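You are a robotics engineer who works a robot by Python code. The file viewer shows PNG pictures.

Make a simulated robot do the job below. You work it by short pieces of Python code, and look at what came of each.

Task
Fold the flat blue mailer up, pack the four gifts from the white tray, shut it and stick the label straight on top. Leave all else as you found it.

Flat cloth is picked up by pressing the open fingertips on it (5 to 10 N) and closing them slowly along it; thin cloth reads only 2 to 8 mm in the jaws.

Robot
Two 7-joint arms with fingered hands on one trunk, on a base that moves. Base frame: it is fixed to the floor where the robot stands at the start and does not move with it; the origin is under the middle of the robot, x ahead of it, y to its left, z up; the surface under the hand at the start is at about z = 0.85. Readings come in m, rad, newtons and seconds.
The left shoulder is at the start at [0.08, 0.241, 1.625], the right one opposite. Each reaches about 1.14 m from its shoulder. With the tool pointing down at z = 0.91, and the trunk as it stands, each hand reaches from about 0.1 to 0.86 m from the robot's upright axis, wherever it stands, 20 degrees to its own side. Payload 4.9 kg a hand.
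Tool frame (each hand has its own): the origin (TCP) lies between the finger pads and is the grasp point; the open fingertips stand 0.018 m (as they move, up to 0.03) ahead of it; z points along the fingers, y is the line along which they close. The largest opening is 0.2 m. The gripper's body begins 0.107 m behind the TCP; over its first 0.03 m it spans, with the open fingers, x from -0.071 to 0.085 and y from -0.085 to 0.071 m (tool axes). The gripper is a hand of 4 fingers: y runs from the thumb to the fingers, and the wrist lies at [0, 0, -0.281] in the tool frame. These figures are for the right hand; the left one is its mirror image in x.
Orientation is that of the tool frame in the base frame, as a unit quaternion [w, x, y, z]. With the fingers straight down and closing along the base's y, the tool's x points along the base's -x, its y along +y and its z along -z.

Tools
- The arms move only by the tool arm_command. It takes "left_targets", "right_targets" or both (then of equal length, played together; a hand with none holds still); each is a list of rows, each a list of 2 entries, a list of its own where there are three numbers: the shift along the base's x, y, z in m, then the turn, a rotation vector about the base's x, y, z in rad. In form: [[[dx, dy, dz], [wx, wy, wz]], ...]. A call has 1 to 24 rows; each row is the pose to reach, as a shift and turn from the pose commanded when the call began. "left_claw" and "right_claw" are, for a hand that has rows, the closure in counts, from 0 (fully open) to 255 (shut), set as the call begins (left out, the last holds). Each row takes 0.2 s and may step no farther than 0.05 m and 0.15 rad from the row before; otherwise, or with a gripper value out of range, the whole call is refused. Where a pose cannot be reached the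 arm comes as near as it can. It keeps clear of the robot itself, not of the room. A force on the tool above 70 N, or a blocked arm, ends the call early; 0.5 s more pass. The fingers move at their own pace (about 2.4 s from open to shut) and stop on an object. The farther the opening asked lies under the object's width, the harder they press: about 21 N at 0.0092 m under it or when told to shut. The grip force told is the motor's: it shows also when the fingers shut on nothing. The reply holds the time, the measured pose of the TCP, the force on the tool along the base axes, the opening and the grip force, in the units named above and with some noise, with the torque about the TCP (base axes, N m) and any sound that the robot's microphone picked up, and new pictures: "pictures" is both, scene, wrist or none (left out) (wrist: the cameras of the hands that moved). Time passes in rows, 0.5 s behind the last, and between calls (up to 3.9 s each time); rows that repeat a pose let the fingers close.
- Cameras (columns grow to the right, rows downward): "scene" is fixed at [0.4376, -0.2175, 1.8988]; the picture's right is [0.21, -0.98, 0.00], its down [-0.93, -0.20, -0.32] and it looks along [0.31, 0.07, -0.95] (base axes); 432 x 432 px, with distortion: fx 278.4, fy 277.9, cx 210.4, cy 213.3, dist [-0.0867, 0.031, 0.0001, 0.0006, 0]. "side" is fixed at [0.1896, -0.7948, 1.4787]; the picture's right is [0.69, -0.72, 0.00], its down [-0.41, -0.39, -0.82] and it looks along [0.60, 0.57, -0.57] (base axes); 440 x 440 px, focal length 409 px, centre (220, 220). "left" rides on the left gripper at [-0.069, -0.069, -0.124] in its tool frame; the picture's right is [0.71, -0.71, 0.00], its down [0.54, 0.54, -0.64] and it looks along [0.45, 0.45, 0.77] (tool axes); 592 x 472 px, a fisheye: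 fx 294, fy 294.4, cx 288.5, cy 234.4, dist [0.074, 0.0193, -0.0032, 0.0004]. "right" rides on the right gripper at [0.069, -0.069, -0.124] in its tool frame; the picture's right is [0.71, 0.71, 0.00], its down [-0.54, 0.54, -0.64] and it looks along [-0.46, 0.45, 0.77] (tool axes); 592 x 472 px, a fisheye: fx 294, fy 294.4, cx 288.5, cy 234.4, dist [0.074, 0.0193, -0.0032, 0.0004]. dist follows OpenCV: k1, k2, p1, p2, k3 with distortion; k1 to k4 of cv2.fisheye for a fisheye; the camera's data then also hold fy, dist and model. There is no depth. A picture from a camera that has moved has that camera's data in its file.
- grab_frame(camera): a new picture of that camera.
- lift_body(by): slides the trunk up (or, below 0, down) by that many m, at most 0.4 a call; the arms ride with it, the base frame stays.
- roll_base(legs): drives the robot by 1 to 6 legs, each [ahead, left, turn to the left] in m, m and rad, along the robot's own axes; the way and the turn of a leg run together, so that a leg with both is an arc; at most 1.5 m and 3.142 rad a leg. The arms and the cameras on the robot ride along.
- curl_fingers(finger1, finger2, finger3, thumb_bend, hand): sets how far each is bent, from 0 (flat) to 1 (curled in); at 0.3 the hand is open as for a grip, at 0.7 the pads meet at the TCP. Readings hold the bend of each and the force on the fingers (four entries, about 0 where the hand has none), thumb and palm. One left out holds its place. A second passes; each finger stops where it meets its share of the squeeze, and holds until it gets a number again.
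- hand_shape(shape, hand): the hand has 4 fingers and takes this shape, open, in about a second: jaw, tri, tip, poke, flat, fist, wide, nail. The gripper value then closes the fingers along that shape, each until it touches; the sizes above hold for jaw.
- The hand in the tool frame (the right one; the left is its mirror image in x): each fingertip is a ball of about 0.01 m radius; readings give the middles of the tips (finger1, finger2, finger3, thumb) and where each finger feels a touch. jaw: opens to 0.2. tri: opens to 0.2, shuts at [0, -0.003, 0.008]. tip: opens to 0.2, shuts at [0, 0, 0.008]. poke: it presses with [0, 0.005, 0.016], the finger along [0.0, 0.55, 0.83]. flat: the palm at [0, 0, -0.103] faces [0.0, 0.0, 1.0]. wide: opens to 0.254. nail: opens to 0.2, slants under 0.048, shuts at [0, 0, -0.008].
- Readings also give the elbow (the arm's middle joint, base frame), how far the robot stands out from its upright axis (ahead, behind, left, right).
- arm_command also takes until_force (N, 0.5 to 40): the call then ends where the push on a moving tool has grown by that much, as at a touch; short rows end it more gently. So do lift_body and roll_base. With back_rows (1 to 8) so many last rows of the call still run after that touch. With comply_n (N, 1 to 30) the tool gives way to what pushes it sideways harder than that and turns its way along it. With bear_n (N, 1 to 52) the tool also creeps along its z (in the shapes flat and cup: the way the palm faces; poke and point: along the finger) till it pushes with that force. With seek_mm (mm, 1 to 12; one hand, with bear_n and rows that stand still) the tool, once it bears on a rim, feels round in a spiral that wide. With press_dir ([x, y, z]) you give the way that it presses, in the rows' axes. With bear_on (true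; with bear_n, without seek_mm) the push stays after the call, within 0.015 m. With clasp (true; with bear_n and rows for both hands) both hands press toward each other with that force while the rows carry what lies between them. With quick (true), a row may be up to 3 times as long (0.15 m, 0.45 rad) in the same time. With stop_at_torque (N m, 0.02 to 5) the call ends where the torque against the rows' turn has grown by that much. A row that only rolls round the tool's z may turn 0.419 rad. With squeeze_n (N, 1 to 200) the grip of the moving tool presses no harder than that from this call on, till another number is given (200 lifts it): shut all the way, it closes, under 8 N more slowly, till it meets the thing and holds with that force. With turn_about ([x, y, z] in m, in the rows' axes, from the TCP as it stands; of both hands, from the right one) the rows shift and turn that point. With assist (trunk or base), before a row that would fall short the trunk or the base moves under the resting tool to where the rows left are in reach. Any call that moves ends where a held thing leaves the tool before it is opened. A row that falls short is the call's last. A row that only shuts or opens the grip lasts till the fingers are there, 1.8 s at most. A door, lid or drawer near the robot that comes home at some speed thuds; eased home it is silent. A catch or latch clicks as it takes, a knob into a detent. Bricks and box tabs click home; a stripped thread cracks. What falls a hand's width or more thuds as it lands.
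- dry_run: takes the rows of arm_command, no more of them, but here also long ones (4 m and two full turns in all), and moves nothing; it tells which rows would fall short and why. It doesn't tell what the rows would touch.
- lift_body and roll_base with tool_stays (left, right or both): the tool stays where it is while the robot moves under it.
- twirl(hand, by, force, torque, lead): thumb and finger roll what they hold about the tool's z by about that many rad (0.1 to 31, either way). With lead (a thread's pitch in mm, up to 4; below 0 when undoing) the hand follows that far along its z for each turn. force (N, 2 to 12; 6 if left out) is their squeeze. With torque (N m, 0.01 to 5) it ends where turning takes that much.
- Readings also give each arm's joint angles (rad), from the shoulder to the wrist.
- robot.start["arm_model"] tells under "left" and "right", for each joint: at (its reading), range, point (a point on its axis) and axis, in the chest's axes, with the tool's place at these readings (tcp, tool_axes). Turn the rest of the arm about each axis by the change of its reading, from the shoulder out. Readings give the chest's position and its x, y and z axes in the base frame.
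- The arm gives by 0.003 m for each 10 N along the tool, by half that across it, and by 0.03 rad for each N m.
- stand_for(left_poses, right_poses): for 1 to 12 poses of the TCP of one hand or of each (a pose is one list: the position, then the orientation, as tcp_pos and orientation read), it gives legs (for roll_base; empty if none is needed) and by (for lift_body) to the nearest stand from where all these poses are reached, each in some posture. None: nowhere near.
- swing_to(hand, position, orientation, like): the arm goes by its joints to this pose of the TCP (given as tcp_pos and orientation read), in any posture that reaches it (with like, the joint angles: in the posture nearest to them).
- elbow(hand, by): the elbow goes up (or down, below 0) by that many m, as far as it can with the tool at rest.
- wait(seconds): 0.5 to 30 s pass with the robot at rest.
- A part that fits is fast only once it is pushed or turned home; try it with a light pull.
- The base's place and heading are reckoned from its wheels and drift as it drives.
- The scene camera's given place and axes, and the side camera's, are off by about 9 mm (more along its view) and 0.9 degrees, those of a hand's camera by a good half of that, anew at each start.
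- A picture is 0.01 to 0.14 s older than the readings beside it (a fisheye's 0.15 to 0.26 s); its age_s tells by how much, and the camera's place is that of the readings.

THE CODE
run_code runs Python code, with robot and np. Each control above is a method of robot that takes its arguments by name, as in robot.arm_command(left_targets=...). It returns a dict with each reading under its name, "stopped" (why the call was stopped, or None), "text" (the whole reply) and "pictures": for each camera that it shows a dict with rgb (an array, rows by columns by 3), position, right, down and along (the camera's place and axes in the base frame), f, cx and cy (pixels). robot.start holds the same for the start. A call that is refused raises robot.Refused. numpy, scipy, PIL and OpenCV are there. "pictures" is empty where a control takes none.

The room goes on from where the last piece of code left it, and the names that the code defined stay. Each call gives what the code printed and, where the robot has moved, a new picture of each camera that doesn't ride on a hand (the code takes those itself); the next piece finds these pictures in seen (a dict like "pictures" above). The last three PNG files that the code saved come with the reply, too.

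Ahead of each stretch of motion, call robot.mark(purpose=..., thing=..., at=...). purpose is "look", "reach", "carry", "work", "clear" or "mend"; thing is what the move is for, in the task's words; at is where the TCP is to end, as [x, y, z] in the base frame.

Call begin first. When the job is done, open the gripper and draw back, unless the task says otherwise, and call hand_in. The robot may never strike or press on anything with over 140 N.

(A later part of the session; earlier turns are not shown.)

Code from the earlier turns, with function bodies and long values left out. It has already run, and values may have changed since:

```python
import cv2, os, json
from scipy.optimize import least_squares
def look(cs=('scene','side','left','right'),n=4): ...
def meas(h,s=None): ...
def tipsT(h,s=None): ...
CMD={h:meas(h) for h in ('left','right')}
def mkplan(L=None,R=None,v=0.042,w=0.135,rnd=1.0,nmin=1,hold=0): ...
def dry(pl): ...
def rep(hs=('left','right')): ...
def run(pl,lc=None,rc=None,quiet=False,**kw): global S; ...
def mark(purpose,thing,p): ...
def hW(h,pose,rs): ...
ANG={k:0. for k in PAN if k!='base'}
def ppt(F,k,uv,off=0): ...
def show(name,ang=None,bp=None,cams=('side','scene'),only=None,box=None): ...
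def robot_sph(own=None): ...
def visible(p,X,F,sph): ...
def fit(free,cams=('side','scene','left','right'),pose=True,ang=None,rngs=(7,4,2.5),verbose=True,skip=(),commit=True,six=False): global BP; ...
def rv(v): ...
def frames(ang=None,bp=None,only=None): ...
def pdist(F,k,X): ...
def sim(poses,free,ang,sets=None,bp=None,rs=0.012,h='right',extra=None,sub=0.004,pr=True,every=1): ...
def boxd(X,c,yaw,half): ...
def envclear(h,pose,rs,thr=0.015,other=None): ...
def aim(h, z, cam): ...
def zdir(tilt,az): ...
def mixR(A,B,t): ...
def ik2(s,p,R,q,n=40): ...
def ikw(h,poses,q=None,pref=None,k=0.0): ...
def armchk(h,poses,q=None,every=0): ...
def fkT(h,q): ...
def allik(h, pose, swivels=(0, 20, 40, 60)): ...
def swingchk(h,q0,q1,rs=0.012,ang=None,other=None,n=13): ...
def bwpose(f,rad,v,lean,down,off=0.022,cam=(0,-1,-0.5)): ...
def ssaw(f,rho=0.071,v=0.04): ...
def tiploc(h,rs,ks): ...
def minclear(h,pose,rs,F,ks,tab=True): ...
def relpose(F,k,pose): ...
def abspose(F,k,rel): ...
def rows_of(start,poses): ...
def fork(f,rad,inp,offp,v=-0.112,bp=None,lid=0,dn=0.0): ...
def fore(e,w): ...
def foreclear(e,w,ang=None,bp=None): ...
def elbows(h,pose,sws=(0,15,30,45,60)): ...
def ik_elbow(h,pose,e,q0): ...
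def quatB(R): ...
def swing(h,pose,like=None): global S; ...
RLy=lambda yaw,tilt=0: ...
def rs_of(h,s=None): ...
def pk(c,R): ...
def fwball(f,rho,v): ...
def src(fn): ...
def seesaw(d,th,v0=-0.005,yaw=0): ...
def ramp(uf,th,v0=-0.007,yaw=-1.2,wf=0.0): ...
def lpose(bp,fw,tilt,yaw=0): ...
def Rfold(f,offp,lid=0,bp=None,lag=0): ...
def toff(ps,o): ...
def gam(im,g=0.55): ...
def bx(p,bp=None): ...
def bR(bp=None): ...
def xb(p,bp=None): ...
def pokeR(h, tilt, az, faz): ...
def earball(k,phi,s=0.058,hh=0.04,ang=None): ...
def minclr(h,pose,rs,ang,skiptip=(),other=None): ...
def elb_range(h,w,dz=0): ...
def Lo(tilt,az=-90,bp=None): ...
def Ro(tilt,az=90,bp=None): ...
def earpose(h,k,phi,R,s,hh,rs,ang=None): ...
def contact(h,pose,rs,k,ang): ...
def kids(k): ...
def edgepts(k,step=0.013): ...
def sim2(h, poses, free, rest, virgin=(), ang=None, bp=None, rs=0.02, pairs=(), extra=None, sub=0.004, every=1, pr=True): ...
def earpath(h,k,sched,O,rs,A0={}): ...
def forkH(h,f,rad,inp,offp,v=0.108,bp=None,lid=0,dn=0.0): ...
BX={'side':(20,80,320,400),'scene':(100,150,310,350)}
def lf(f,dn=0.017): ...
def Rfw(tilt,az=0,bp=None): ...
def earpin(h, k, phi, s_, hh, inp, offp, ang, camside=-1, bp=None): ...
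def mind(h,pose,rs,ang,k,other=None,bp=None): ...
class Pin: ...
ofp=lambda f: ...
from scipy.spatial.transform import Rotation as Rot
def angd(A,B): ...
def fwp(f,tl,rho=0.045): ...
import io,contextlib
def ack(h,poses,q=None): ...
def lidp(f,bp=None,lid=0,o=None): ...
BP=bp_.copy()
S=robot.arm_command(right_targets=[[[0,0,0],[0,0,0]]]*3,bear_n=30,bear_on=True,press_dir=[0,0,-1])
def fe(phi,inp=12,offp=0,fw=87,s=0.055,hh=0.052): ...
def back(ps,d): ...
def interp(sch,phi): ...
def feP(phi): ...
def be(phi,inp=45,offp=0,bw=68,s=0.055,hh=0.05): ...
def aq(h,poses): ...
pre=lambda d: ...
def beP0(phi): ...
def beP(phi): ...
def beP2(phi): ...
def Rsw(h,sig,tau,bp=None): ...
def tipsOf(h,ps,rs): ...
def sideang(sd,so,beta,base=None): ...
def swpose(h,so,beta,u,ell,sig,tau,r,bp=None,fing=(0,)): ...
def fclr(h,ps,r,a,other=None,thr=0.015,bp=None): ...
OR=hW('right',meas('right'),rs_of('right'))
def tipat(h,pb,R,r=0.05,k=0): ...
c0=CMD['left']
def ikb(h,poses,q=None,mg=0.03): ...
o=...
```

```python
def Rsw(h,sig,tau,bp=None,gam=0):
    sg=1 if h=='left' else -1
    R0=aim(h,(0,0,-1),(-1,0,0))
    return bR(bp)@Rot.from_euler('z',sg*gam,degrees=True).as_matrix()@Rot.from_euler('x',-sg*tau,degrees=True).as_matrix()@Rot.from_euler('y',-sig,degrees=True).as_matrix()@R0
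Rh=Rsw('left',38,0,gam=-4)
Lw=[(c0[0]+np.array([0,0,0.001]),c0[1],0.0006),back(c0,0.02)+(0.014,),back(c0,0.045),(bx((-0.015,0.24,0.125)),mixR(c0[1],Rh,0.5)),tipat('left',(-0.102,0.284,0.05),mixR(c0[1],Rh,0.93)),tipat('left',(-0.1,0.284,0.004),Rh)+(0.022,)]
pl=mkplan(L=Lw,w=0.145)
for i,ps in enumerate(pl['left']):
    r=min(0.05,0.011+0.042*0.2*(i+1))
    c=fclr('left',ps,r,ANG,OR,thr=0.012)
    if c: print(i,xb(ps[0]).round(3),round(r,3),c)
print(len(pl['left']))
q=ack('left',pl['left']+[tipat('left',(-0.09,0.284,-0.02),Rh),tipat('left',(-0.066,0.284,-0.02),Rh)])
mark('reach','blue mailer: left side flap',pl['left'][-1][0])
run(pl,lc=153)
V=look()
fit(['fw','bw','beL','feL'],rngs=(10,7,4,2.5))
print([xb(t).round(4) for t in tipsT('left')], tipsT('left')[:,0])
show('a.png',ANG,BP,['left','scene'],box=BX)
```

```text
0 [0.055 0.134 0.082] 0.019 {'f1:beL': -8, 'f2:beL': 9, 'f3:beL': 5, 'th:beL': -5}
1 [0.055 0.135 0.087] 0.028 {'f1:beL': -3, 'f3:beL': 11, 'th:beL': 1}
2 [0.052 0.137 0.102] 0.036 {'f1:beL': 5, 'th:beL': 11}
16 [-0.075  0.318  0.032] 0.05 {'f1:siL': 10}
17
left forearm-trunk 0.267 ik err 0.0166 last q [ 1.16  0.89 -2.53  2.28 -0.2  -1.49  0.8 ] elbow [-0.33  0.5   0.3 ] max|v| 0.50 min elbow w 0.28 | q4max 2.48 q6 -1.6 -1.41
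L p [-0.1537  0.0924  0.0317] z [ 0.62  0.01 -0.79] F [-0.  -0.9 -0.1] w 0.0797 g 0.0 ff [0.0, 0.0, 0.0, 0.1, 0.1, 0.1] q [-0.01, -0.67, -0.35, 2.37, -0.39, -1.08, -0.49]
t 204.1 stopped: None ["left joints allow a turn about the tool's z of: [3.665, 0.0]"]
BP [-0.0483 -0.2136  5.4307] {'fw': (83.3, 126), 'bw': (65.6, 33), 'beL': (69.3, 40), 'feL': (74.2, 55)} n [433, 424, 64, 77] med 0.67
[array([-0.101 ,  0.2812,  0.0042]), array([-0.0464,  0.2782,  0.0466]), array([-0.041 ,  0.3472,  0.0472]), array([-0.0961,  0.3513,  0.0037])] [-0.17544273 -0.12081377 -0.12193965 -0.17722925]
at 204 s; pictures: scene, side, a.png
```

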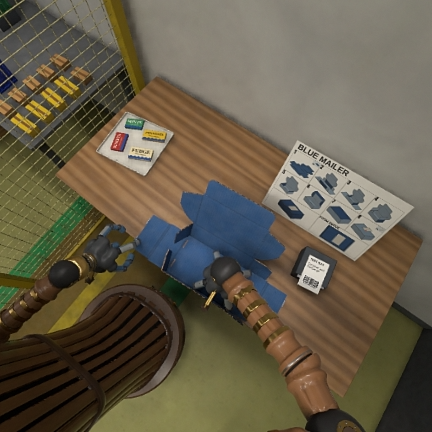

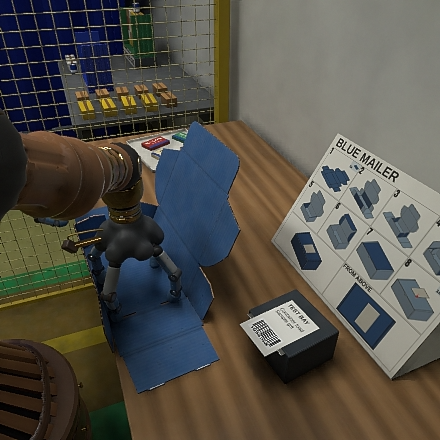

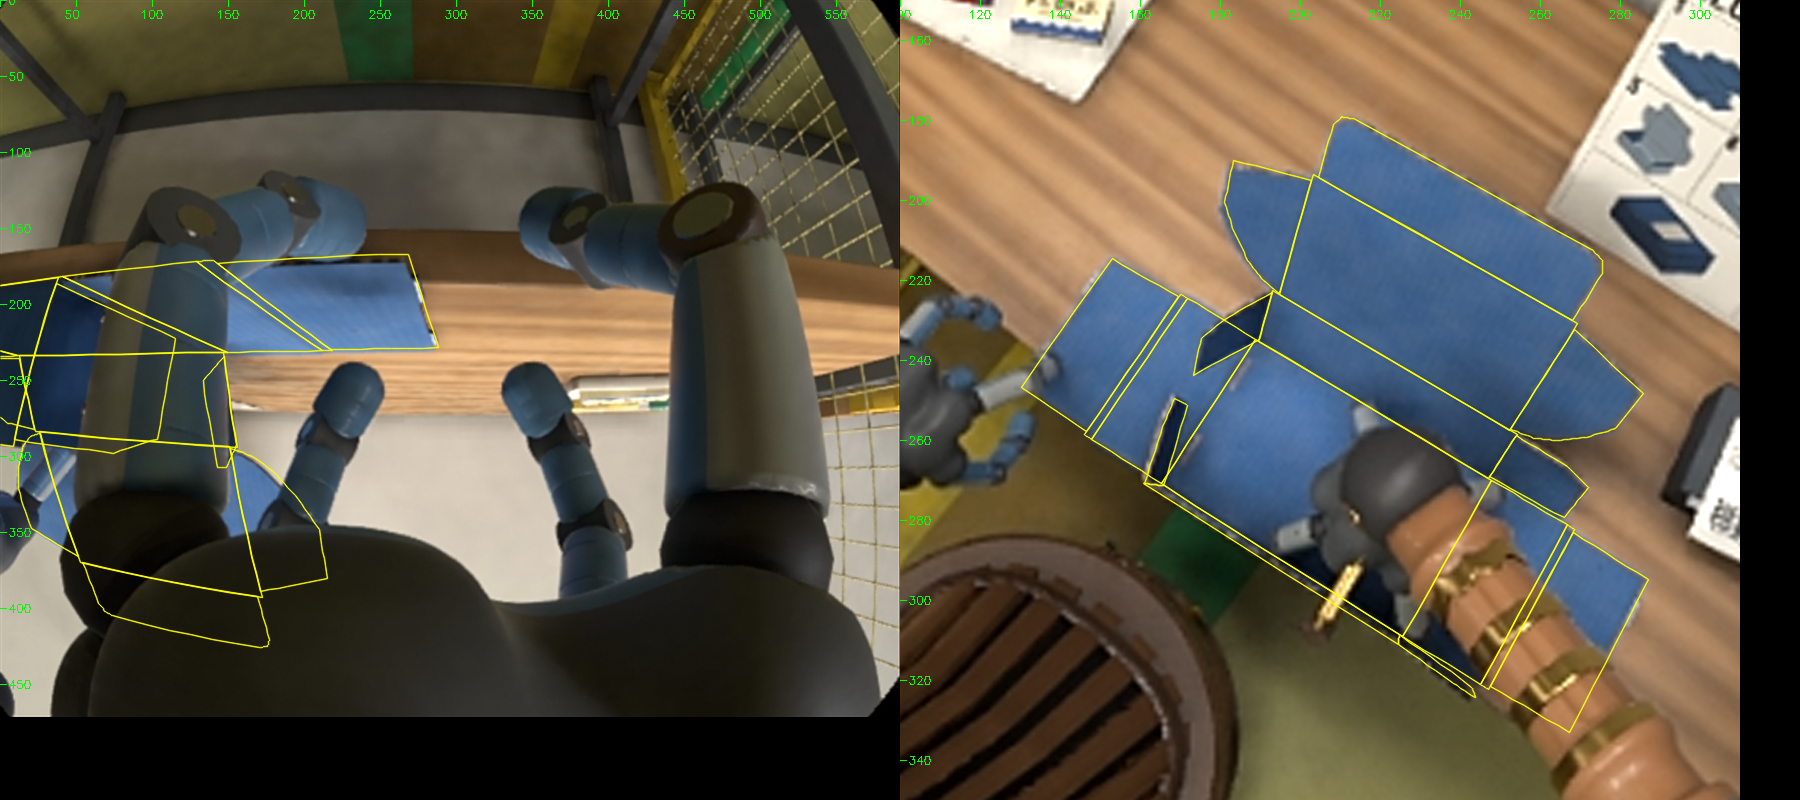

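```python
print(S['text'])
print([k for k in S.keys()])
q=np.array(S['left']['joints'] if 'left' in S and isinstance(S['left'],dict) and 'joints' in S['left'] else aq('left',[CMD['left']])[0][0])
print(q, fkT('left',q)[2].round(3), fkT('left',q)[0], meas('left')[0])
rep(('right',))
```

```text
t: 204.1
left_tcp_pos: [0.5993, 0.156, 0.8805]
left_orientation: [0.185, 0.928, 0.18, 0.269]
left_force: [-0.4, -0.8, -0.1]
left_moment: [0.04, -0.01, -0.03]
left_grip_width: 0.0797
left_gripper_force: 0.0
left_shape: jaw
left_bend: [0.54, 0.54, 0.54, 0.54]
left_finger forces: [0.0, 0.0, 0.0, 0.1, 0.1, 0.1]
left_fingertips: [[-0.0493, 0.0001, 0.0079], [0.0001, 0.0485, 0.0083], [0.0497, 0.0002, 0.0078], [0.0002, -0.0498, 0.0079]]
left_joint angles: [-0.012, -0.672, -0.347, 2.37, -0.394, -1.084, -0.489]
left_elbow: [0.1178, 0.4908, 1.075]
right_tcp_pos: [0.5437, -0.2259, 0.8715]
right_orientation: [0.002, 0.537, 0.844, 0.003]
right_force: [-2.6, -1.2, 30.1]
right_still pressing with: 30
right_moment: [0.21, -0.03, 0.23]
right_grip_width: 0.1398
right_gripper_force: 0.0
right_shape: jaw
right_bend: [0.42, 0.42, 0.42, 0.42]
right_finger forces: [14.5, 3.0, 12.7, 0.0, 0.0, 0.0]
right_fingertips: [[0.0788, -0.0003, 0.0083], [-0.0008, 0.0788, 0.0087], [-0.0789, 0.0001, 0.0087], [-0.0004, -0.0794, 0.0077]]
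right_touch: [[0.083, -0.0019, 0.0188], [-0.0015, 0.0823, 0.0205], [-0.0825, -0.0044, 0.0196], -]
right_joint angles: [0.997, 1.384, -2.194, 2.047, 1.077, -1.127, 0.375]
right_elbow: [0.2634, -0.4672, 1.3457]
left joints allow a turn about the tool's z of: [3.665, 0.0]
trunk travel left (down, up): [-0.47, 0.37]
robot x, y, heading: [0.1835, 0.2126, -0.408]
stands out: [0.595, 0.3, 0.319, 0.673]
chest position: [0.1816, 0.2085, 1.4526]
chest axes: [[0.9172, -0.3985, -0.0001], [0.3985, 0.9172, 0.0007], [-0.0002, -0.0007, 1.0]]
['stopped', 'text', 't', 'left_tcp_pos', 'left_orientation', 'left_force', 'left_moment', 'left_grip_width', 'left_gripper_force', 'left_shape', 'left_bend', 'left_finger forces', 'left_fingertips', 'left_joint angles', 'left_elbow', 'right_tcp_pos', 'right_orientation', 'right_force', 'right_still pressing with', 'right_moment', 'right_grip_width', 'right_gripper_force', 'right_shape', 'right_bend', 'right_finger forces', 'right_fingertips', 'right_touch', 'right_joint angles', 'right_elbow', "left joints allow a turn about the tool's z of", 'trunk travel left (down, up)', 'robot x, y, heading', 'stands out', 'chest position', 'chest axes', 'pictures']
[-0.01055264 -0.65341195 -0.33632762  2.36314169 -0.37877218 -1.09700465
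 -0.50148563] [[-0.488  0.209  0.715]
 [-0.487  0.21   0.604]
 [-0.568  0.209  0.498]
 [-0.726  0.195  0.225]
 [-0.595  0.155  0.207]
 [-0.325  0.092  0.253]
 [-0.282  0.093  0.198]] [-0.15233759  0.09598815  0.03215306] [-0.15372894  0.09241324  0.03170009]
R p [-0.0464 -0.2783  0.0227] z [ 0.    0.01 -1.  ] F [-1.9 -2.2 30.1] w 0.1398 g 0.0 ff [14.5, 3.0, 12.7, 0.0, 0.0, 0.0] q [1.0, 1.38, -2.19, 2.05, 1.08, -1.13, 0.38]
t 204.1 stopped: None ["left joints allow a turn about the tool's z of: [3.665, 0.0]"]
at 204 s; pictures: none, as the robot has not moved
```

```python
def swpose(h,so,beta,u,ell,sig,tau,r,gam=0,bp=None,fing=(0,)):
    sd='L' if h=='left' else 'R'; sg=1 if h=='left' else -1
    F=frames(sideang(sd,so,beta),BP if bp is None else bp); k='si'+sd
    R=Rsw(h,sig,tau,bp,gam); p0=ppt(F,k,(u,sg*(0.219+ell))); n=p0-ppt(F,k,(u,sg*(0.219+ell)),1.0)
    t0=tipsOf(h,(np.zeros(3),R),[r]*4)[0]
    for d in np.arange(0.04,0.0,-0.0005):
        p=p0+n*d-t0; W=hW(h,(p,R),[r]*4); m=np.isin(W[:,4]//3,fing)&(W[:,4]<12)
        if (pdist(F,k,W[m,:3])-W[m,3]).min()<=0: break
    return (p,R)
SW=[(4,0,-0.064,0.066,42,0,0.05,-4),(15,0,-0.061,0.067,45,4,0.05,-3),(30,0,-0.056,0.067,46,11,0.05,-1),(50,0,-0.049,0.067,45,17,0.05,0),(70,0,-0.043,0.066,43,21,0.05,0),(88,0,-0.04,0.064,40,24,0.05,0),(91,20,-0.038,0.06,31,22,0.05,0),(91,45,-0.036,0.055,18,17,0.05,0),(91,70,-0.035,0.052,6,10,0.05,0),(90,90,-0.035,0.05,0,4,0.05,0)]
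P=[swpose('left',*s_) for s_ in SW]
for s_,ps in list(zip(SW,P))[:6]:
    print(s_,xb(ps[0]).round(3),xb(tipsOf('left',ps,[0.05]*4)[0]).round(3),fclr('left',ps,0.05,sideang('L',s_[0],s_[1]),OR))
Rh2=Rsw('left',41,0,gam=-4)
sc=[tipat('left',(-0.096,0.285,-0.012),Rh),tipat('left',(-0.084,0.285,-0.021),Rh2),tipat('left',(-0.069,0.285,-0.02),Rh2)]
for ps in sc: print(fclr('left',ps,0.05,ANG))
pp=mkplan(L=sc+P)
o=armchk('left',pp['left'],every=2)
dry(pp)
```

```text
(4, 0, -0.064, 0.066, 42, 0, 0.05, -4) [-0.041  0.32   0.019] [-0.064  0.286 -0.011] {'f1:siL': 0, 'f1:table': 8, 'f2:siL': 11, 'th:table': 10}
(15, 0, -0.061, 0.067, 45, 4, 0.05, -3) [-0.04   0.323  0.047] [-0.061  0.287  0.018] {'f1:siL': 0, 'f1:table': 13, 'f2:siL': 11, 'th:table': 12}
(30, 0, -0.056, 0.067, 46, 11, 0.05, -1) [-0.036  0.319  0.079] [-0.056  0.279  0.055] {'f1:siL': 0, 'f2:siL': 10}
(50, 0, -0.049, 0.067, 45, 17, 0.05, 0) [-0.03   0.296  0.121] [-0.049  0.253  0.102] {'f1:siL': 0}
(70, 0, -0.043, 0.066, 43, 21, 0.05, 0) [-0.023  0.249  0.154] [-0.043  0.205  0.138] {'f1:siL': 0}
(88, 0, -0.04, 0.064, 40, 24, 0.05, 0) [-0.018  0.196  0.165] [-0.04   0.152  0.153] {'f1:siL': 0}
{'f1:siL': 10}
{'f1:siL': 10, 'f2:siL': 10, 'f2:table': 13, 'f3:table': 13}
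{'f1:siL': 1, 'f1:table': 13, 'f2:siL': 11, 'f2:table': 14, 'f3:table': 14, 'th:table': 15}
left forearm-trunk 0.173 ik err 0.0282 last q [ 0.12  0.38 -0.91  1.92  0.4  -2.01  0.26] elbow [-0.29  0.2   0.2 ] max|v| 0.20 min elbow w 0.16
   [-0.01 -0.64 -0.31  2.31 -0.37 -1.01 -0.49] [-0.72  0.2   0.22] [-0.32  0.1   0.23] 0.0
   [-0.   -0.64 -0.28  2.41 -0.23 -0.98 -0.46] [-0.72  0.2   0.22] [-0.32  0.12  0.27] 0.0
   [ 0.03 -0.55 -0.38  2.5  -0.18 -1.16 -0.36] [-0.69  0.18  0.2 ] [-0.3   0.1   0.33] 0.0
   [ 0.07 -0.37 -0.56  2.47 -0.2  -1.38 -0.22] [-0.61  0.18  0.17] [-0.27  0.05  0.36] 0.0
   [ 0.1  -0.1  -0.69  2.35 -0.08 -1.72 -0.09] [-0.49  0.18  0.16] [-0.2   0.01  0.39] 0.0
   [ 0.07  0.15 -0.72  2.16  0.14 -1.96  0.06] [-0.39  0.19  0.17] [-0.13 -0.03  0.4 ] 0.0002
   [ 0.12  0.38 -0.91  1.92  0.4  -2.01  0.26] [-0.29  0.2   0.2 ] [-0.06 -0.08  0.39] 0.0282
13 rows: every row is in reach
left fingertips at the last pose, as now bent (base frame): [[0.559, -0.085, 0.95], [0.626, -0.107, 0.95], [0.649, -0.041, 0.944], [0.582, -0.018, 0.944]]
at 204 s; pictures: scene, side
```

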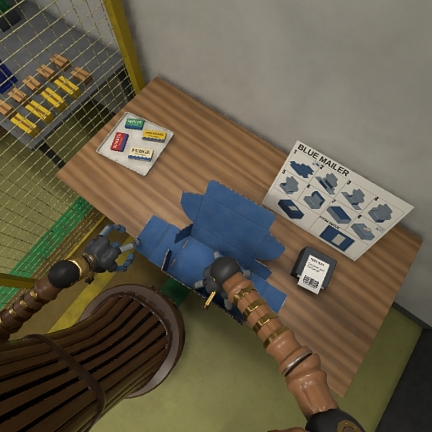

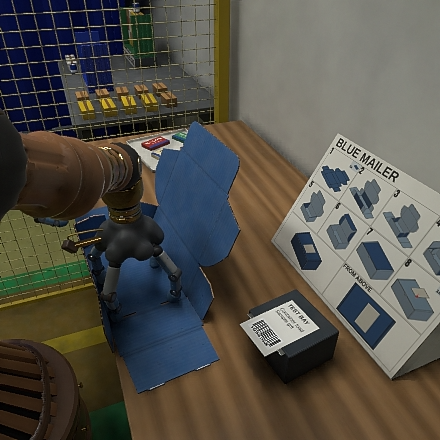

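```python
rg=np.array(robot.start['arm_model']['left']['range'])
def swivel(h,pose,q,dirn=1,n=14,step=0.04):
    out=[]; rg=np.array(robot.start['arm_model'][h]['range'])
    for i in range(n):
        J=fkT(h,q)[2]; s,e,w=J[1],J[3],J[5]; ax=(w-s)/np.linalg.norm(w-s)
        t=np.cross(ax,e-s); t/=np.linalg.norm(t); et=e+dirn*step*t; q0=q.copy()
        def f(x):
            o=fkT(h,x); return np.concatenate([(o[0]-pose[0])*1000,Rot.from_matrix(o[1]@pose[1].T).as_rotvec()*300,[(o[2][3]-et)@t*100],(x-q0)*0.05])
        r=least_squares(f,q0); q=r.x; out.append((q,fkT(h,q)[2][3],np.minimum(q-rg[:,0],rg[:,1]-q).min()))
    return out
q0=np.array(S['left_joint angles']); ps0=fkT('left',q0)[:2]
for dirn in (1,-1):
    o=swivel('left',ps0,q0,dirn,n=16 if dirn==1 else 16)
    if o[2][1][1]<0.195: continue
    for q,e,m in o:
        buf=io.StringIO()
        with contextlib.redirect_stdout(buf): oo=armchk('left',pp['left'],q)
        Q=np.array([x[0] for x in oo])
        print(q.round(2),e.round(2),round(m,2),'|',buf.getvalue().strip()[5:], np.minimum(Q-rg[:,0],rg[:,1]-Q).min().round(2))
```

```text
[-0.16 -0.64 -0.28  2.37 -0.41 -1.12 -0.39] [-0.72  0.23  0.22] 0.2 | forearm-trunk 0.191 ik err 0.0403 last q [-0.04  0.32 -0.7   1.92  0.3  -2.01  0.17] elbow [-0.31  0.18  0.19] max|v| 0.23 min elbow w 0.16 0.0
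[-0.31 -0.62 -0.2   2.37 -0.42 -1.16 -0.28] [-0.7   0.27  0.22] 0.2 | forearm-trunk 0.207 ik err 0.0481 last q [-0.22  0.29 -0.47  1.92  0.22 -2.01  0.09] elbow [-0.33  0.16  0.19] max|v| 0.27 min elbow w 0.16 0.0
[-0.47 -0.61 -0.12  2.37 -0.42 -1.2  -0.19] [-0.69  0.3   0.21] 0.2 | forearm-trunk 0.220 ik err 0.0524 last q [-0.39  0.27 -0.27  1.92  0.15 -2.01  0.03] elbow [-0.34  0.14  0.18] max|v| 0.30 min elbow w 0.16 0.0
[-0.64 -0.6  -0.03  2.37 -0.43 -1.25 -0.09] [-0.66  0.34  0.21] 0.2 | forearm-trunk 0.232 ik err 0.0549 last q [-0.56  0.26 -0.07  1.92  0.09 -2.01 -0.03] elbow [-0.35  0.13  0.18] max|v| 0.33 min elbow w 0.16 0.0
[-0.81 -0.6   0.06  2.37 -0.42 -1.29  0.01] [-0.64  0.37  0.21] 0.2 | forearm-trunk 0.231 ik err 0.0562 last q [-0.73  0.26  0.13  1.92  0.03 -2.01 -0.09] elbow [-0.36  0.11  0.18] max|v| 0.37 min elbow w 0.16 0.0
[-0.97 -0.61  0.15  2.37 -0.42 -1.33  0.1 ] [-0.61  0.4   0.21] 0.2 | forearm-trunk 0.219 ik err 0.0561 last q [-0.9   0.27  0.32  1.92 -0.03 -2.01 -0.14] elbow [-0.37  0.1   0.18] max|v| 0.40 min elbow w 0.16 0.0
[-1.13 -0.63  0.23  2.37 -0.4  -1.37  0.2 ] [-0.58  0.42  0.22] 0.2 | forearm-trunk 0.200 ik err 0.0544 last q [-1.07  0.29  0.53  1.92 -0.1  -2.01 -0.21] elbow [-0.39  0.08  0.19] max|v| 0.43 min elbow w 0.16 0.0
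[-1.28 -0.65  0.31  2.37 -0.39 -1.41  0.29] [-0.55  0.44  0.23] 0.2 | forearm-trunk 0.176 ik err 0.0494 last q [-1.25  0.34  0.76  1.92 -0.2  -2.01 -0.3 ] elbow [-0.4   0.05  0.19] max|v| 0.45 min elbow w 0.16 0.0
[-1.42 -0.69  0.37  2.37 -0.37 -1.44  0.38] [-0.51  0.46  0.23] 0.2 | forearm-trunk 0.142 ik err 0.0361 last q [-1.44  0.42  1.02  1.92 -0.34 -2.01 -0.43] elbow [-0.42  0.01  0.21] max|v| 0.47 min elbow w 0.16 0.0
[-1.56 -0.72  0.43  2.37 -0.35 -1.48  0.48] [-0.48  0.48  0.24] 0.2 | forearm-trunk 0.120 ik err 0.0180 last q [-1.54  0.51  1.19  1.92 -0.46 -2.01 -0.54] elbow [-0.44 -0.02  0.22] max|v| 0.49 min elbow w 0.16 0.0
[-1.68 -0.76  0.47  2.37 -0.33 -1.51  0.57] [-0.44  0.49  0.26] 0.19 | forearm-trunk 0.114 ik err 0.0091 last q [-1.57  0.55  1.25  1.92 -0.51 -2.01 -0.59] elbow [-0.44 -0.03  0.23] max|v| 0.51 min elbow w 0.16 0.0
[-1.8  -0.81  0.51  2.37 -0.3  -1.54  0.67] [-0.4   0.5   0.27] 0.07 | forearm-trunk 0.114 ik err 0.0091 last q [-1.57  0.55  1.25  1.92 -0.51 -2.01 -0.59] elbow [-0.44 -0.03  0.23] max|v| 0.52 min elbow w 0.16 0.0
[-1.91 -0.85  0.54  2.37 -0.27 -1.57  0.76] [-0.37  0.5   0.28] -0.04 | forearm-trunk 0.114 ik err 0.0091 last q [-1.57  0.55  1.25  1.92 -0.51 -2.01 -0.59] elbow [-0.44 -0.03  0.23] max|v| 0.52 min elbow w 0.16 0.0
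[-2.01 -0.9   0.55  2.37 -0.23 -1.6   0.86] [-0.33  0.5   0.3 ] -0.15 | forearm-trunk 0.114 ik err 0.0091 last q [-1.57  0.55  1.25  1.92 -0.51 -2.01 -0.59] elbow [-0.44 -0.03  0.23] max|v| 0.52 min elbow w 0.16 0.0
[-2.11 -0.95  0.57  2.37 -0.2  -1.62  0.96] [-0.29  0.5   0.32] -0.25 | forearm-trunk 0.114 ik err 0.0091 last q [-1.57  0.55  1.25  1.92 -0.51 -2.01 -0.59] elbow [-0.44 -0.03  0.23] max|v| 0.52 min elbow w 0.16 0.0
[-2.21 -1.    0.57  2.37 -0.16 -1.64  1.06] [-0.26  0.49  0.34] -0.34 | forearm-trunk 0.114 ik err 0.0091 last q [-1.57  0.55  1.25  1.92 -0.51 -2.01 -0.59] elbow [-0.44 -0.03  0.23] max|v| 0.52 min elbow w 0.16 0.0
at 204 s; pictures: none, as the robot has not moved
```

```python
off=meas('left')[0]-CMD['left'][0]; print(off)
P2=[swpose('left',*s_) for s_ in [(4,0,-0.064,0.066,42,0,0.05,-4),(9,0,-0.063,0.067,44,2,0.05,-4),(16,0,-0.061,0.067,45,4,0.05,-3),(25,0,-0.058,0.067,46,8,0.05,-2),(34,0,-0.055,0.067,46,12,0.05,-1),(43,0,-0.052,0.067,45,15,0.05,0),(52,0,-0.049,0.067,45,17,0.05,0)]]
Lp=[(p-off*0.7,R) for p,R in sc+P2]
print([round(angd(a[1],b[1]),1) for a,b in zip([CMD['left']]+Lp,Lp)],[round(np.linalg.norm(a[0]-b[0]),3) for a,b in zip([CMD['left']]+Lp,Lp)])
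mark('work','blue mailer: left side wall',Lp[-1][0])
run({'left':Lp})
rep(('right',))
V=look(); ANG.update(soL=52)
fit(['fw','bw','beL','feL','soL','siL'],rngs=(10,7,4,2.5))
show('a.png',ANG,BP,['left','scene'],box=BX)
```

```text
[-0.00137016 -0.00356479 -0.00037092]
[np.float64(0.0), np.float64(3.0), np.float64(0.0), np.float64(1.0), np.float64(2.8), np.float64(2.5), np.float64(4.3), np.float64(4.1), np.float64(3.2), np.float64(2.0)] [np.float64(0.017), np.float64(0.013), np.float64(0.015), np.float64(0.011), np.float64(0.013), np.float64(0.018), np.float64(0.02), np.float64(0.02), np.float64(0.021), np.float64(0.023)]
L p [-0.1067  0.0736  0.1263] z [ 0.72 -0.14 -0.68] F [-0.6  0.7 -0.6] w 0.0795 g 0.1 ff [1.1, 0.1, 0.0, 0.0, 0.1, 0.1] q [0.0, -0.61, -0.32, 2.51, -0.18, -1.09, -0.39]
t 206.6 stopped: None ["left joints allow a turn about the tool's z of: [3.84, 0.0]"]
R p [-0.0462 -0.2783  0.0231] z [ 0. -0. -1.] F [-1.  -2.  30.5] w 0.14 g 0.1 ff [16.4, 0.0, 14.6, 0.0, 0.1, 0.0] q [0.99, 1.39, -2.19, 2.05, 1.08, -1.13, 0.38]
t 206.6 stopped: None ["left joints allow a turn about the tool's z of: [3.84, 0.0]"]
BP [-0.0477 -0.2131  5.2626] {'fw': (80.5, 132), 'bw': (65.7, 40), 'beL': (70.7, 41), 'feL': (77.5, 58), 'soL': (47.6, 63), 'siL': (10.4, 90)} n [434, 420, 131, 104] med 0.68
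at 207 s; pictures: scene, side, a.png
```

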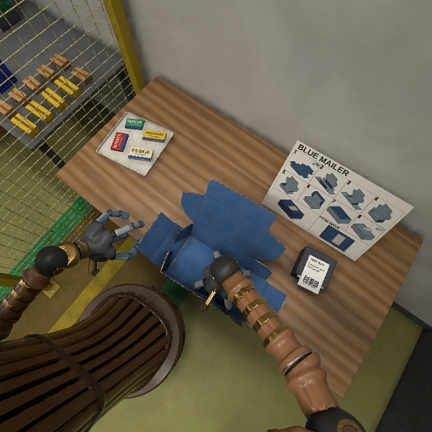

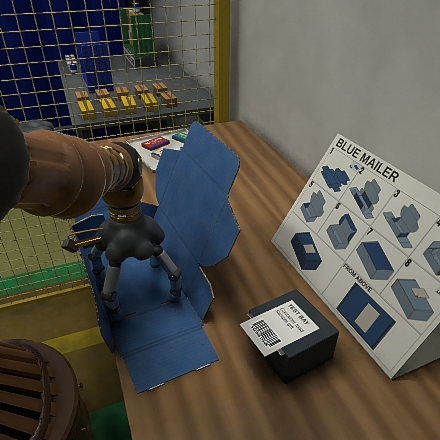

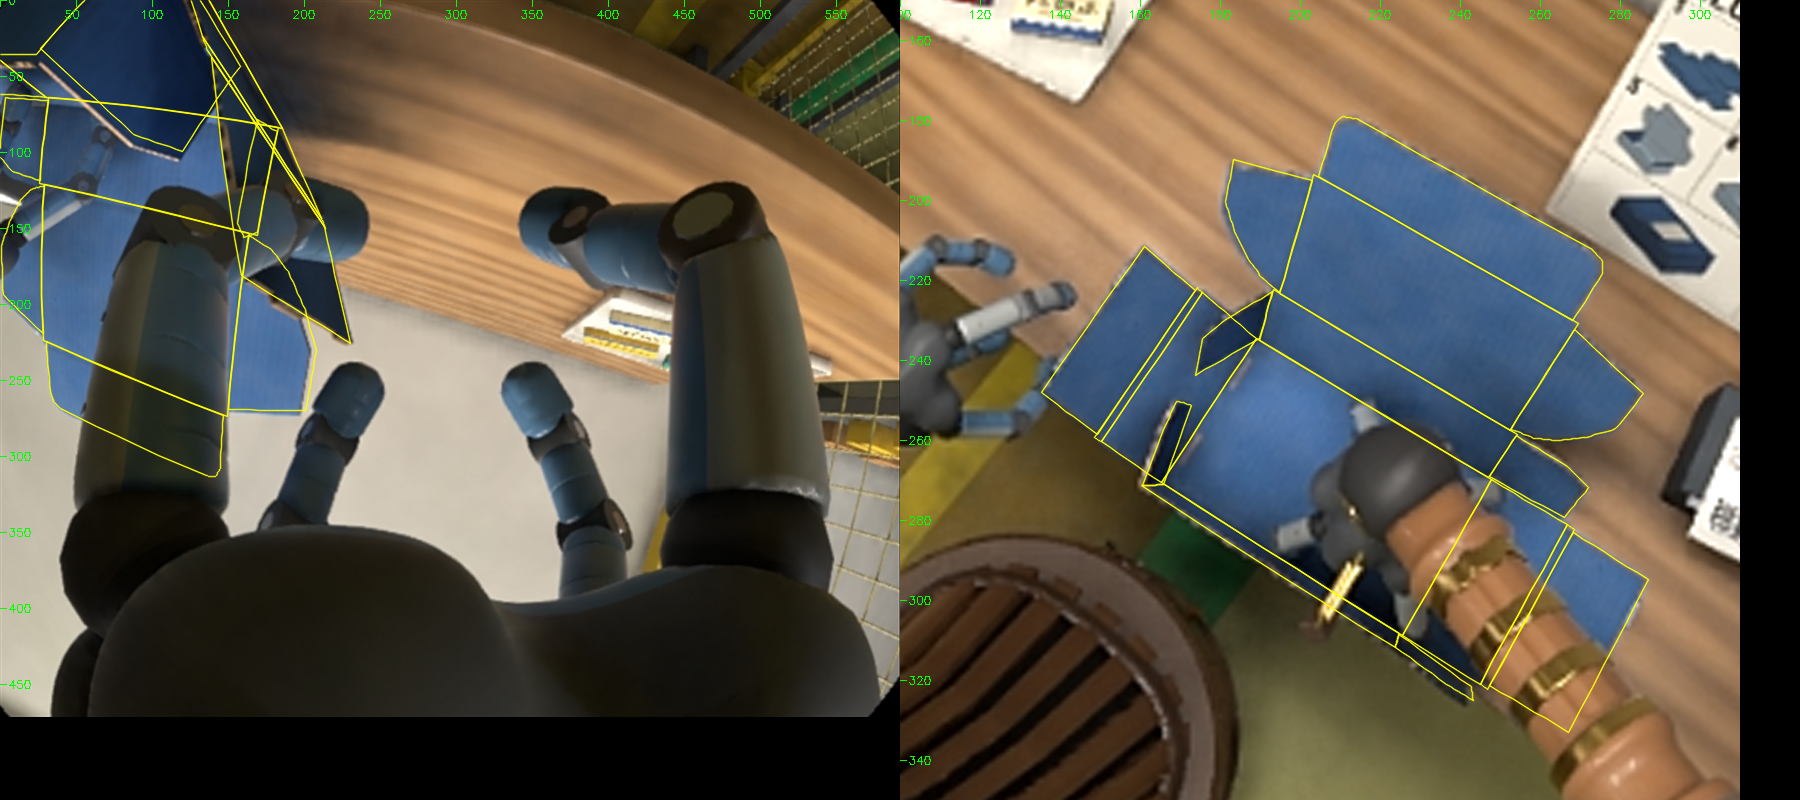

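```python
print(fclr('left',meas('left'),0.05,ANG,OR), xb(tipsT('left')[0]))
off=meas('left')[0]-CMD['left'][0]; print(off)
P2=[swpose('left',*s_) for s_ in [(56,10,-0.047,0.066,44,19,0.05,0),(64,10,-0.045,0.066,43,21,0.05,0),(72,10,-0.043,0.065,42,23,0.05,0),(79,10,-0.041,0.065,40,25,0.05,0),(86,10,-0.04,0.064,38,27,0.05,0)]]
Lp=[(p-off*0.5,R) for p,R in P2]
print([round(angd(a[1],b[1]),1) for a,b in zip([CMD['left']]+Lp,Lp)],[round(np.linalg.norm(a[0]-b[0]),3) for a,b in zip([CMD['left']]+Lp,Lp)])
print(fclr('left',P2[1],0.05,sideang('L',64,10)),fclr('left',P2[0],0.05,sideang('L',56,10)))
ack('left',Lp)
mark('work','blue mailer: left side wall',Lp[-1][0])
run({'left':Lp})
rep(('right',))
V=look(); ANG.update(soL=86,beL=87,feL=88,ssL=5,siL=5)
fit(['fw','bw','beL','feL','soL','siL'],rngs=(10,7,4,2.5))
show('a.png',ANG,BP,['left','scene'],box=BX)
```

```text
{'f1:siL': 2} [-0.05089587  0.24856964  0.10833512]
[-0.00229648 -0.00285403  0.0008496 ]
[np.float64(2.3), np.float64(2.2), np.float64(2.2), np.float64(2.8), np.float64(2.8)] [np.float64(0.026), np.float64(0.025), np.float64(0.024), np.float64(0.022), np.float64(0.02)]
{'f1:siL': 0} {'f1:siL': 0}
left forearm-trunk 0.177 ik err 0.0000 last q [ 0.05 -0.37 -0.53  2.46 -0.13 -1.35 -0.2 ] elbow [-0.61  0.18  0.17] max|v| 0.19 min elbow w 0.17 | q4max 2.51 q6 -1.35 -1.17
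L p [-0.0831 -0.0302  0.1625] z [ 0.65 -0.3  -0.7 ] F [0.3 1.7 1.6] w 0.0798 g 0.0 ff [0.8, 0.1, 0.1, 0.0, 0.0, 0.0] q [0.04, -0.39, -0.54, 2.48, -0.15, -1.33, -0.19]
t 208.8 stopped: None ["left joints allow a turn about the tool's z of: [3.142, -0.175]"]
R p [-0.0461 -0.2784  0.0229] z [ 0. -0. -1.] F [-0.8 -1.  30.7] w 0.1399 g 0.0 ff [15.6, 0.0, 14.6, 0.0, 0.0, 0.0] q [0.99, 1.39, -2.19, 2.05, 1.08, -1.13, 0.38]
t 208.8 stopped: None ["left joints allow a turn about the tool's z of: [3.142, -0.175]"]
BP [-0.0477 -0.2139  5.2098] {'fw': (78.4, 143), 'bw': (60.8, 41), 'beL': (77.1, 61), 'feL': (82.3, 41), 'soL': (87.6, 62), 'siL': (10.8, 97)} n [439, 419, 131, 116] med 0.76
at 209 s; pictures: scene, side, a.png
```

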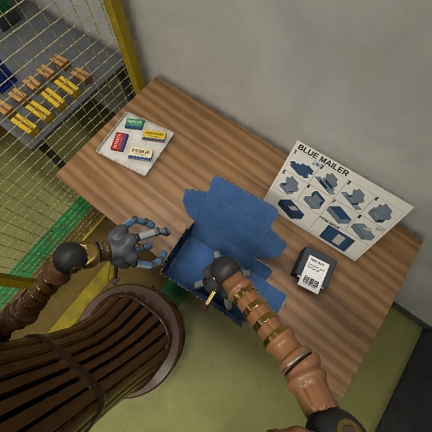

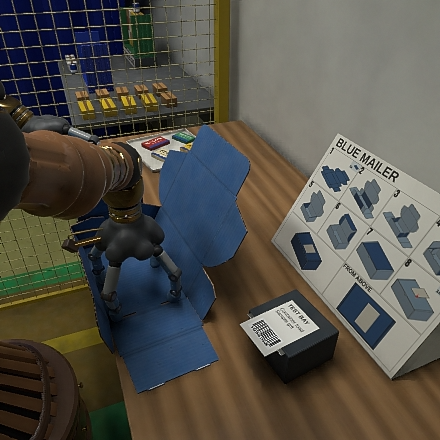

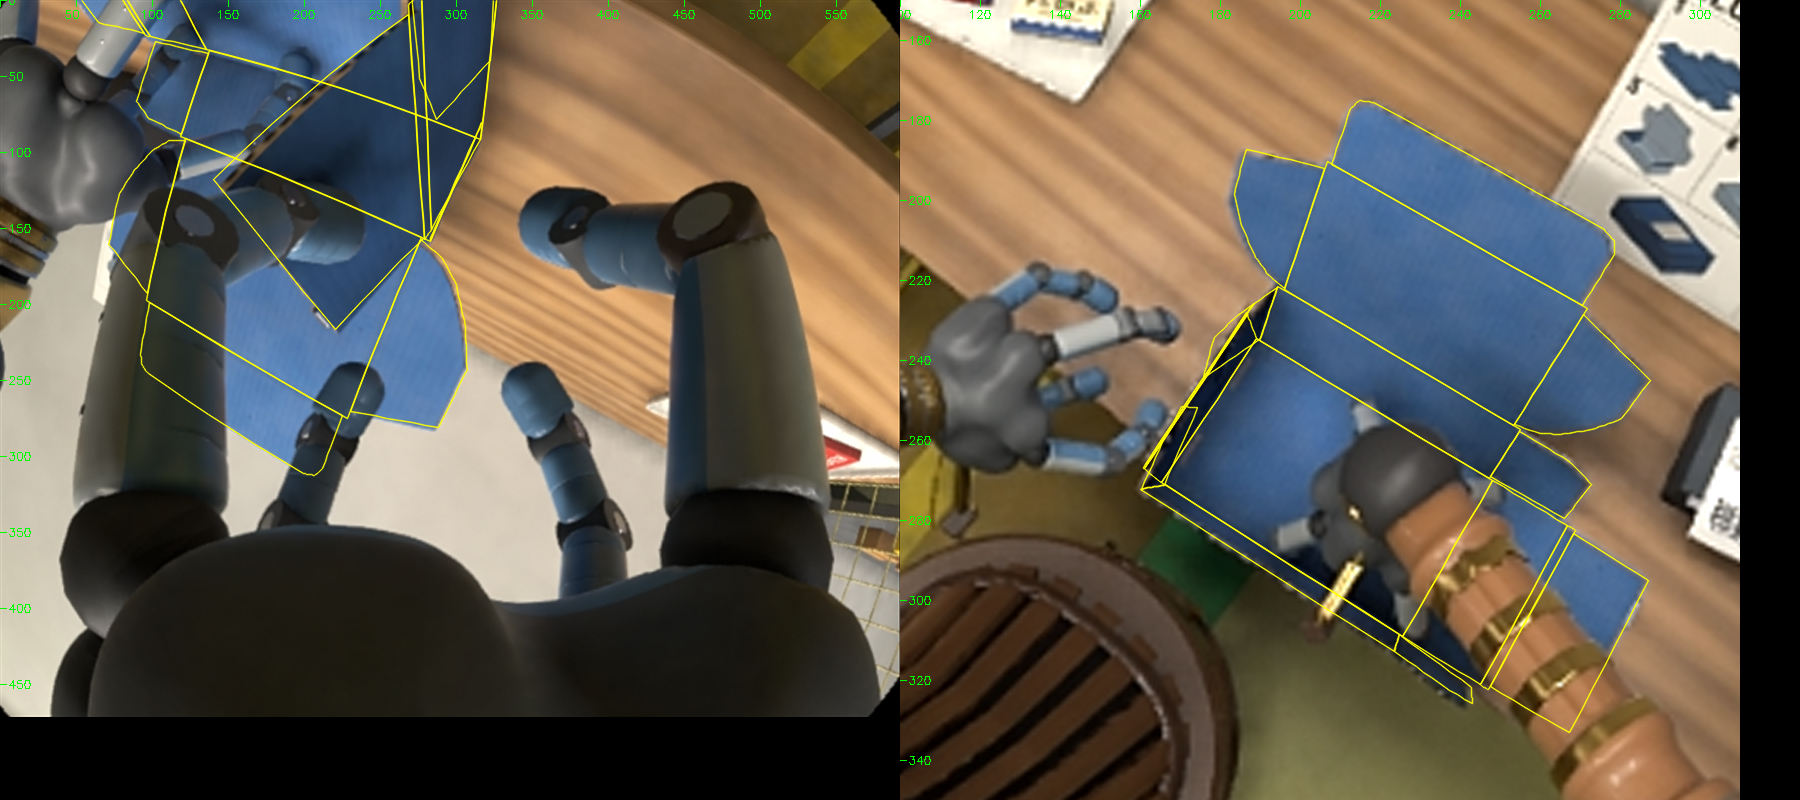

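```python
def big(name,items,g=0.6):
    ims=[]
    for c,box,s in items:
        im=V[c]['rgb'][box[1]:box[3],box[0]:box[2]].astype(np.float32)
        im=cv2.resize(im,None,fx=s,fy=s,interpolation=cv2.INTER_CUBIC)
        ims.append((255*np.clip(im/255,0,1)**g).astype(np.uint8))
    H=max(i.shape[0] for i in ims)
    out=np.concatenate([np.pad(i,((0,H-i.shape[0]),(0,4),(0,0))) for i in ims],1)
    from PIL import Image; Image.fromarray(out).save(name)
import cv2
V=look(n=8)
big('a.png',[('left',(60,0,400,260),2.5),('right',(350,60,592,400),2.2)])
big('b.png',[('scene',(140,190,240,300),7),('side',(60,150,200,290),5.5)])
```

```text
at 209 s; pictures: a.png, b.png
```

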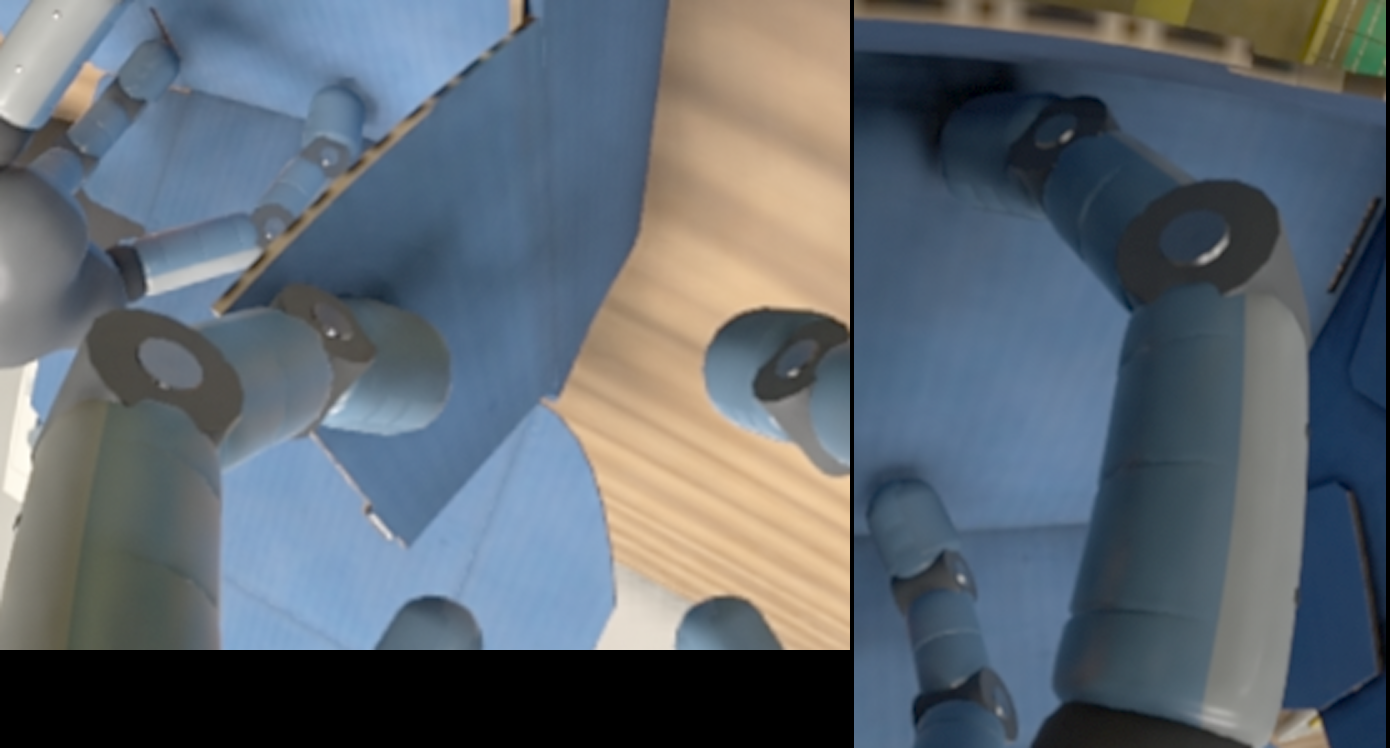

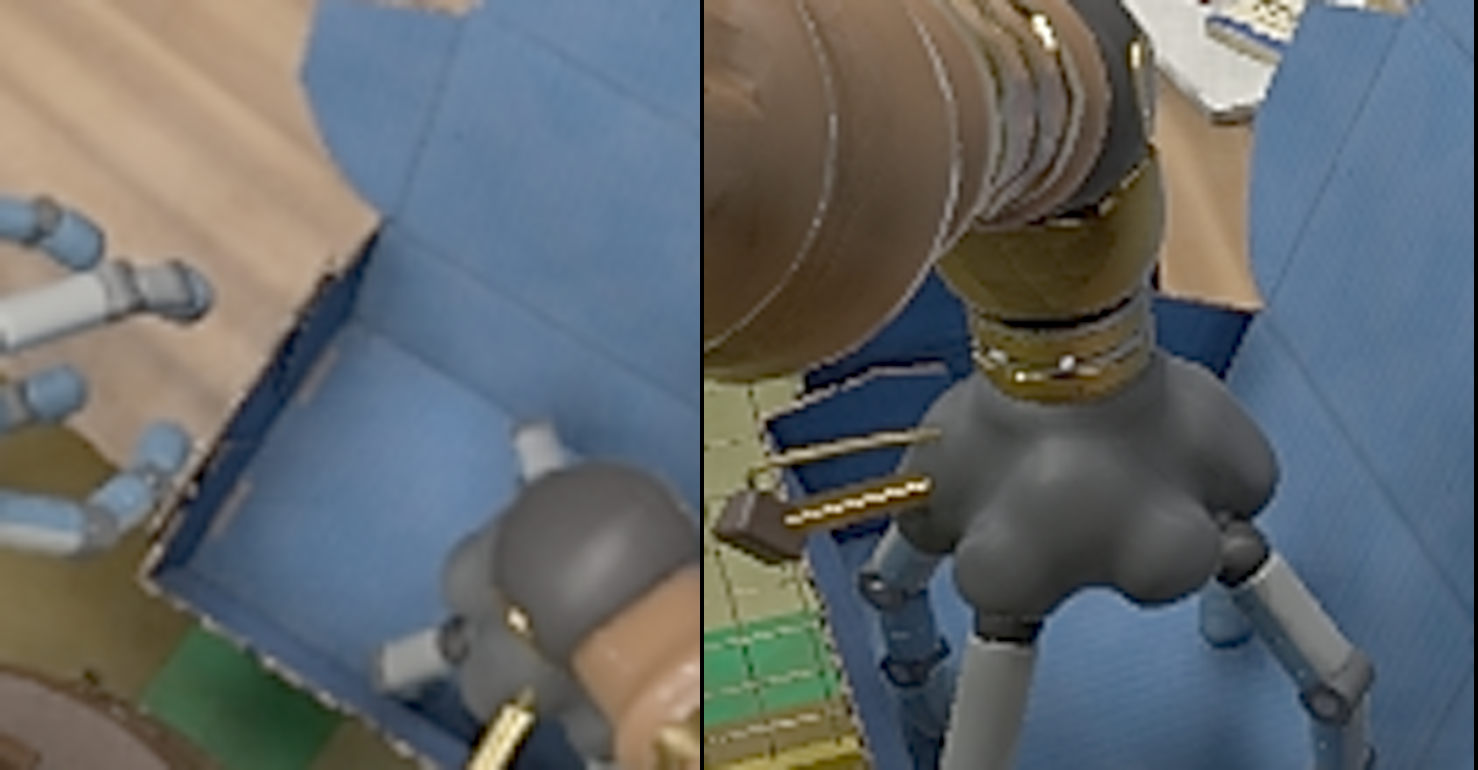

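```python
off=meas('left')[0]-CMD['left'][0]; print(off, xb(tipsT('left')[0]))
SW=[(90,18,-0.039,0.063,35,26),(91,28,-0.038,0.061,30,25),(91,40,-0.037,0.059,24,23),(91,52,-0.036,0.057,18,20),(91,64,-0.035,0.055,12,16),(91,76,-0.035,0.053,6,11),(90,88,-0.035,0.051,0,5)]
P2=[swpose('left',*s_,0.05) for s_ in SW]
for s_,ps in zip(SW,P2): print(s_,xb(ps[0]).round(3),fclr('left',ps,0.05,sideang('L',s_[0],s_[1]),OR))
o=armchk('left',P2,every=1)
```

```text
[-0.00241573 -0.00337144 -0.00054577] [-0.04038147  0.14162048  0.15452338]
(90, 18, -0.039, 0.063, 35, 26) [-0.015  0.167  0.162] {'f1:siL': 0}
(91, 28, -0.038, 0.061, 30, 25) [-0.011  0.152  0.157] {'f1:siL': 0}
(91, 40, -0.037, 0.059, 24, 23) [-0.008  0.139  0.148] {'f1:siL': -1}
(91, 52, -0.036, 0.057, 18, 20) [-0.005  0.128  0.139] {'f1:siL': 0}
(91, 64, -0.035, 0.055, 12, 16) [-0.002  0.119  0.129] {'f1:siL': 0, 'f2:siL': 15, 'th:feL': 12}
(91, 76, -0.035, 0.053, 6, 11) [-0.001  0.113  0.117] {'f1:siL': 0, 'f2:siL': 7, 'f3:beL': 3, 'th:feL': 5, 'th:soL': 10, 'th:ssL': 10, 'th:siL': 10}
(90, 88, -0.035, 0.051, 0, 5) [0.    0.111 0.108] {'f1:siL': 0, 'f2:siL': 0, 'f3:beL': -3, 'f3:soL': 7, 'f3:ssL': 7, 'f3:siL': 8, 'th:feL': 3, 'th:soL': 7, 'th:ssL': 7, 'th:siL': 8}
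left forearm-trunk 0.183 ik err 0.0291 last q [ 0.07  0.35 -0.82  1.93  0.36 -2.01  0.22] elbow [-0.3   0.2   0.19] max|v| 0.20 min elbow w 0.16
   [ 0.05 -0.29 -0.59  2.43 -0.14 -1.44 -0.14] [-0.58  0.18  0.17] [-0.25  0.04  0.37] 0.0
   [ 0.06 -0.2  -0.62  2.39 -0.08 -1.55 -0.11] [-0.54  0.18  0.16] [-0.22  0.03  0.38] 0.0002
   [ 0.07 -0.1  -0.65  2.33 -0.01 -1.68 -0.07] [-0.49  0.19  0.16] [-0.19  0.01  0.38] 0.0
   [ 0.07  0.01 -0.67  2.25  0.07 -1.8  -0.02] [-0.44  0.19  0.16] [-0.16 -0.    0.39] 0.0
   [ 0.04  0.12 -0.68  2.16  0.15 -1.91  0.04] [-0.4   0.19  0.17] [-0.13 -0.03  0.39] 0.0001
   [ 0.01  0.22 -0.69  2.05  0.23 -2.    0.1 ] [-0.35  0.19  0.18] [-0.09 -0.05  0.39] 0.0001
   [ 0.07  0.35 -0.82  1.93  0.36 -2.01  0.22] [-0.3   0.2   0.19] [-0.06 -0.08  0.39] 0.0291
at 209 s; pictures: none, as the robot has not moved
```

```python
Lp=[(p-off*0.6,R) for p,R in P2[:4]]
Lp=mkplan(L=Lp,v=0.012,w=0.1,rnd=0.5)['left']; print(len(Lp))
mark('work','blue mailer: left inner wall',Lp[-1][0])
run({'left':Lp})
rep(('right',))
V=look(); ANG.update(soL=91,beL=92,feL=90,ssL=26,siL=26)
fit(['fw','bw','soL','siL'],rngs=(10,7,4,2.5))
show('a.png',ANG,BP,['left','scene'],box=BX)
big('b.png',[('left',(60,0,400,260),2.5),('side',(60,150,200,290),5)])
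```

```text
6
L p [-0.063  -0.0867  0.1396] z [ 0.34 -0.29 -0.89] F [0.3 1.7 1.1] w 0.0802 g 0.1 ff [2.3, 0.0, 0.1, 0.1, 0.0, 0.0] q [0.05, 0.0, -0.66, 2.27, 0.06, -1.81, -0.02]
t 210.4 stopped: None ["left joints allow a turn about the tool's z of: [2.967, -2.967]"]
R p [-0.0459 -0.2782  0.0228] z [ 0.    0.01 -1.  ] F [ 0.4 -0.7 31.3] w 0.14 g 0.1 ff [15.3, 0.5, 14.5, 0.0, 0.1, 0.0] q [1.0, 1.39, -2.19, 2.05, 1.08, -1.13, 0.38]
t 210.4 stopped: None ["left joints allow a turn about the tool's z of: [2.967, -2.967]"]
BP [-0.0478 -0.2135  5.1904] {'fw': (78.3, 146), 'bw': (60.8, 30), 'soL': (93.1, 39), 'siL': (20.6, 97)} n [452, 341, 147, 111] med 0.79
at 211 s; pictures: scene, side, a.png, b.png
```

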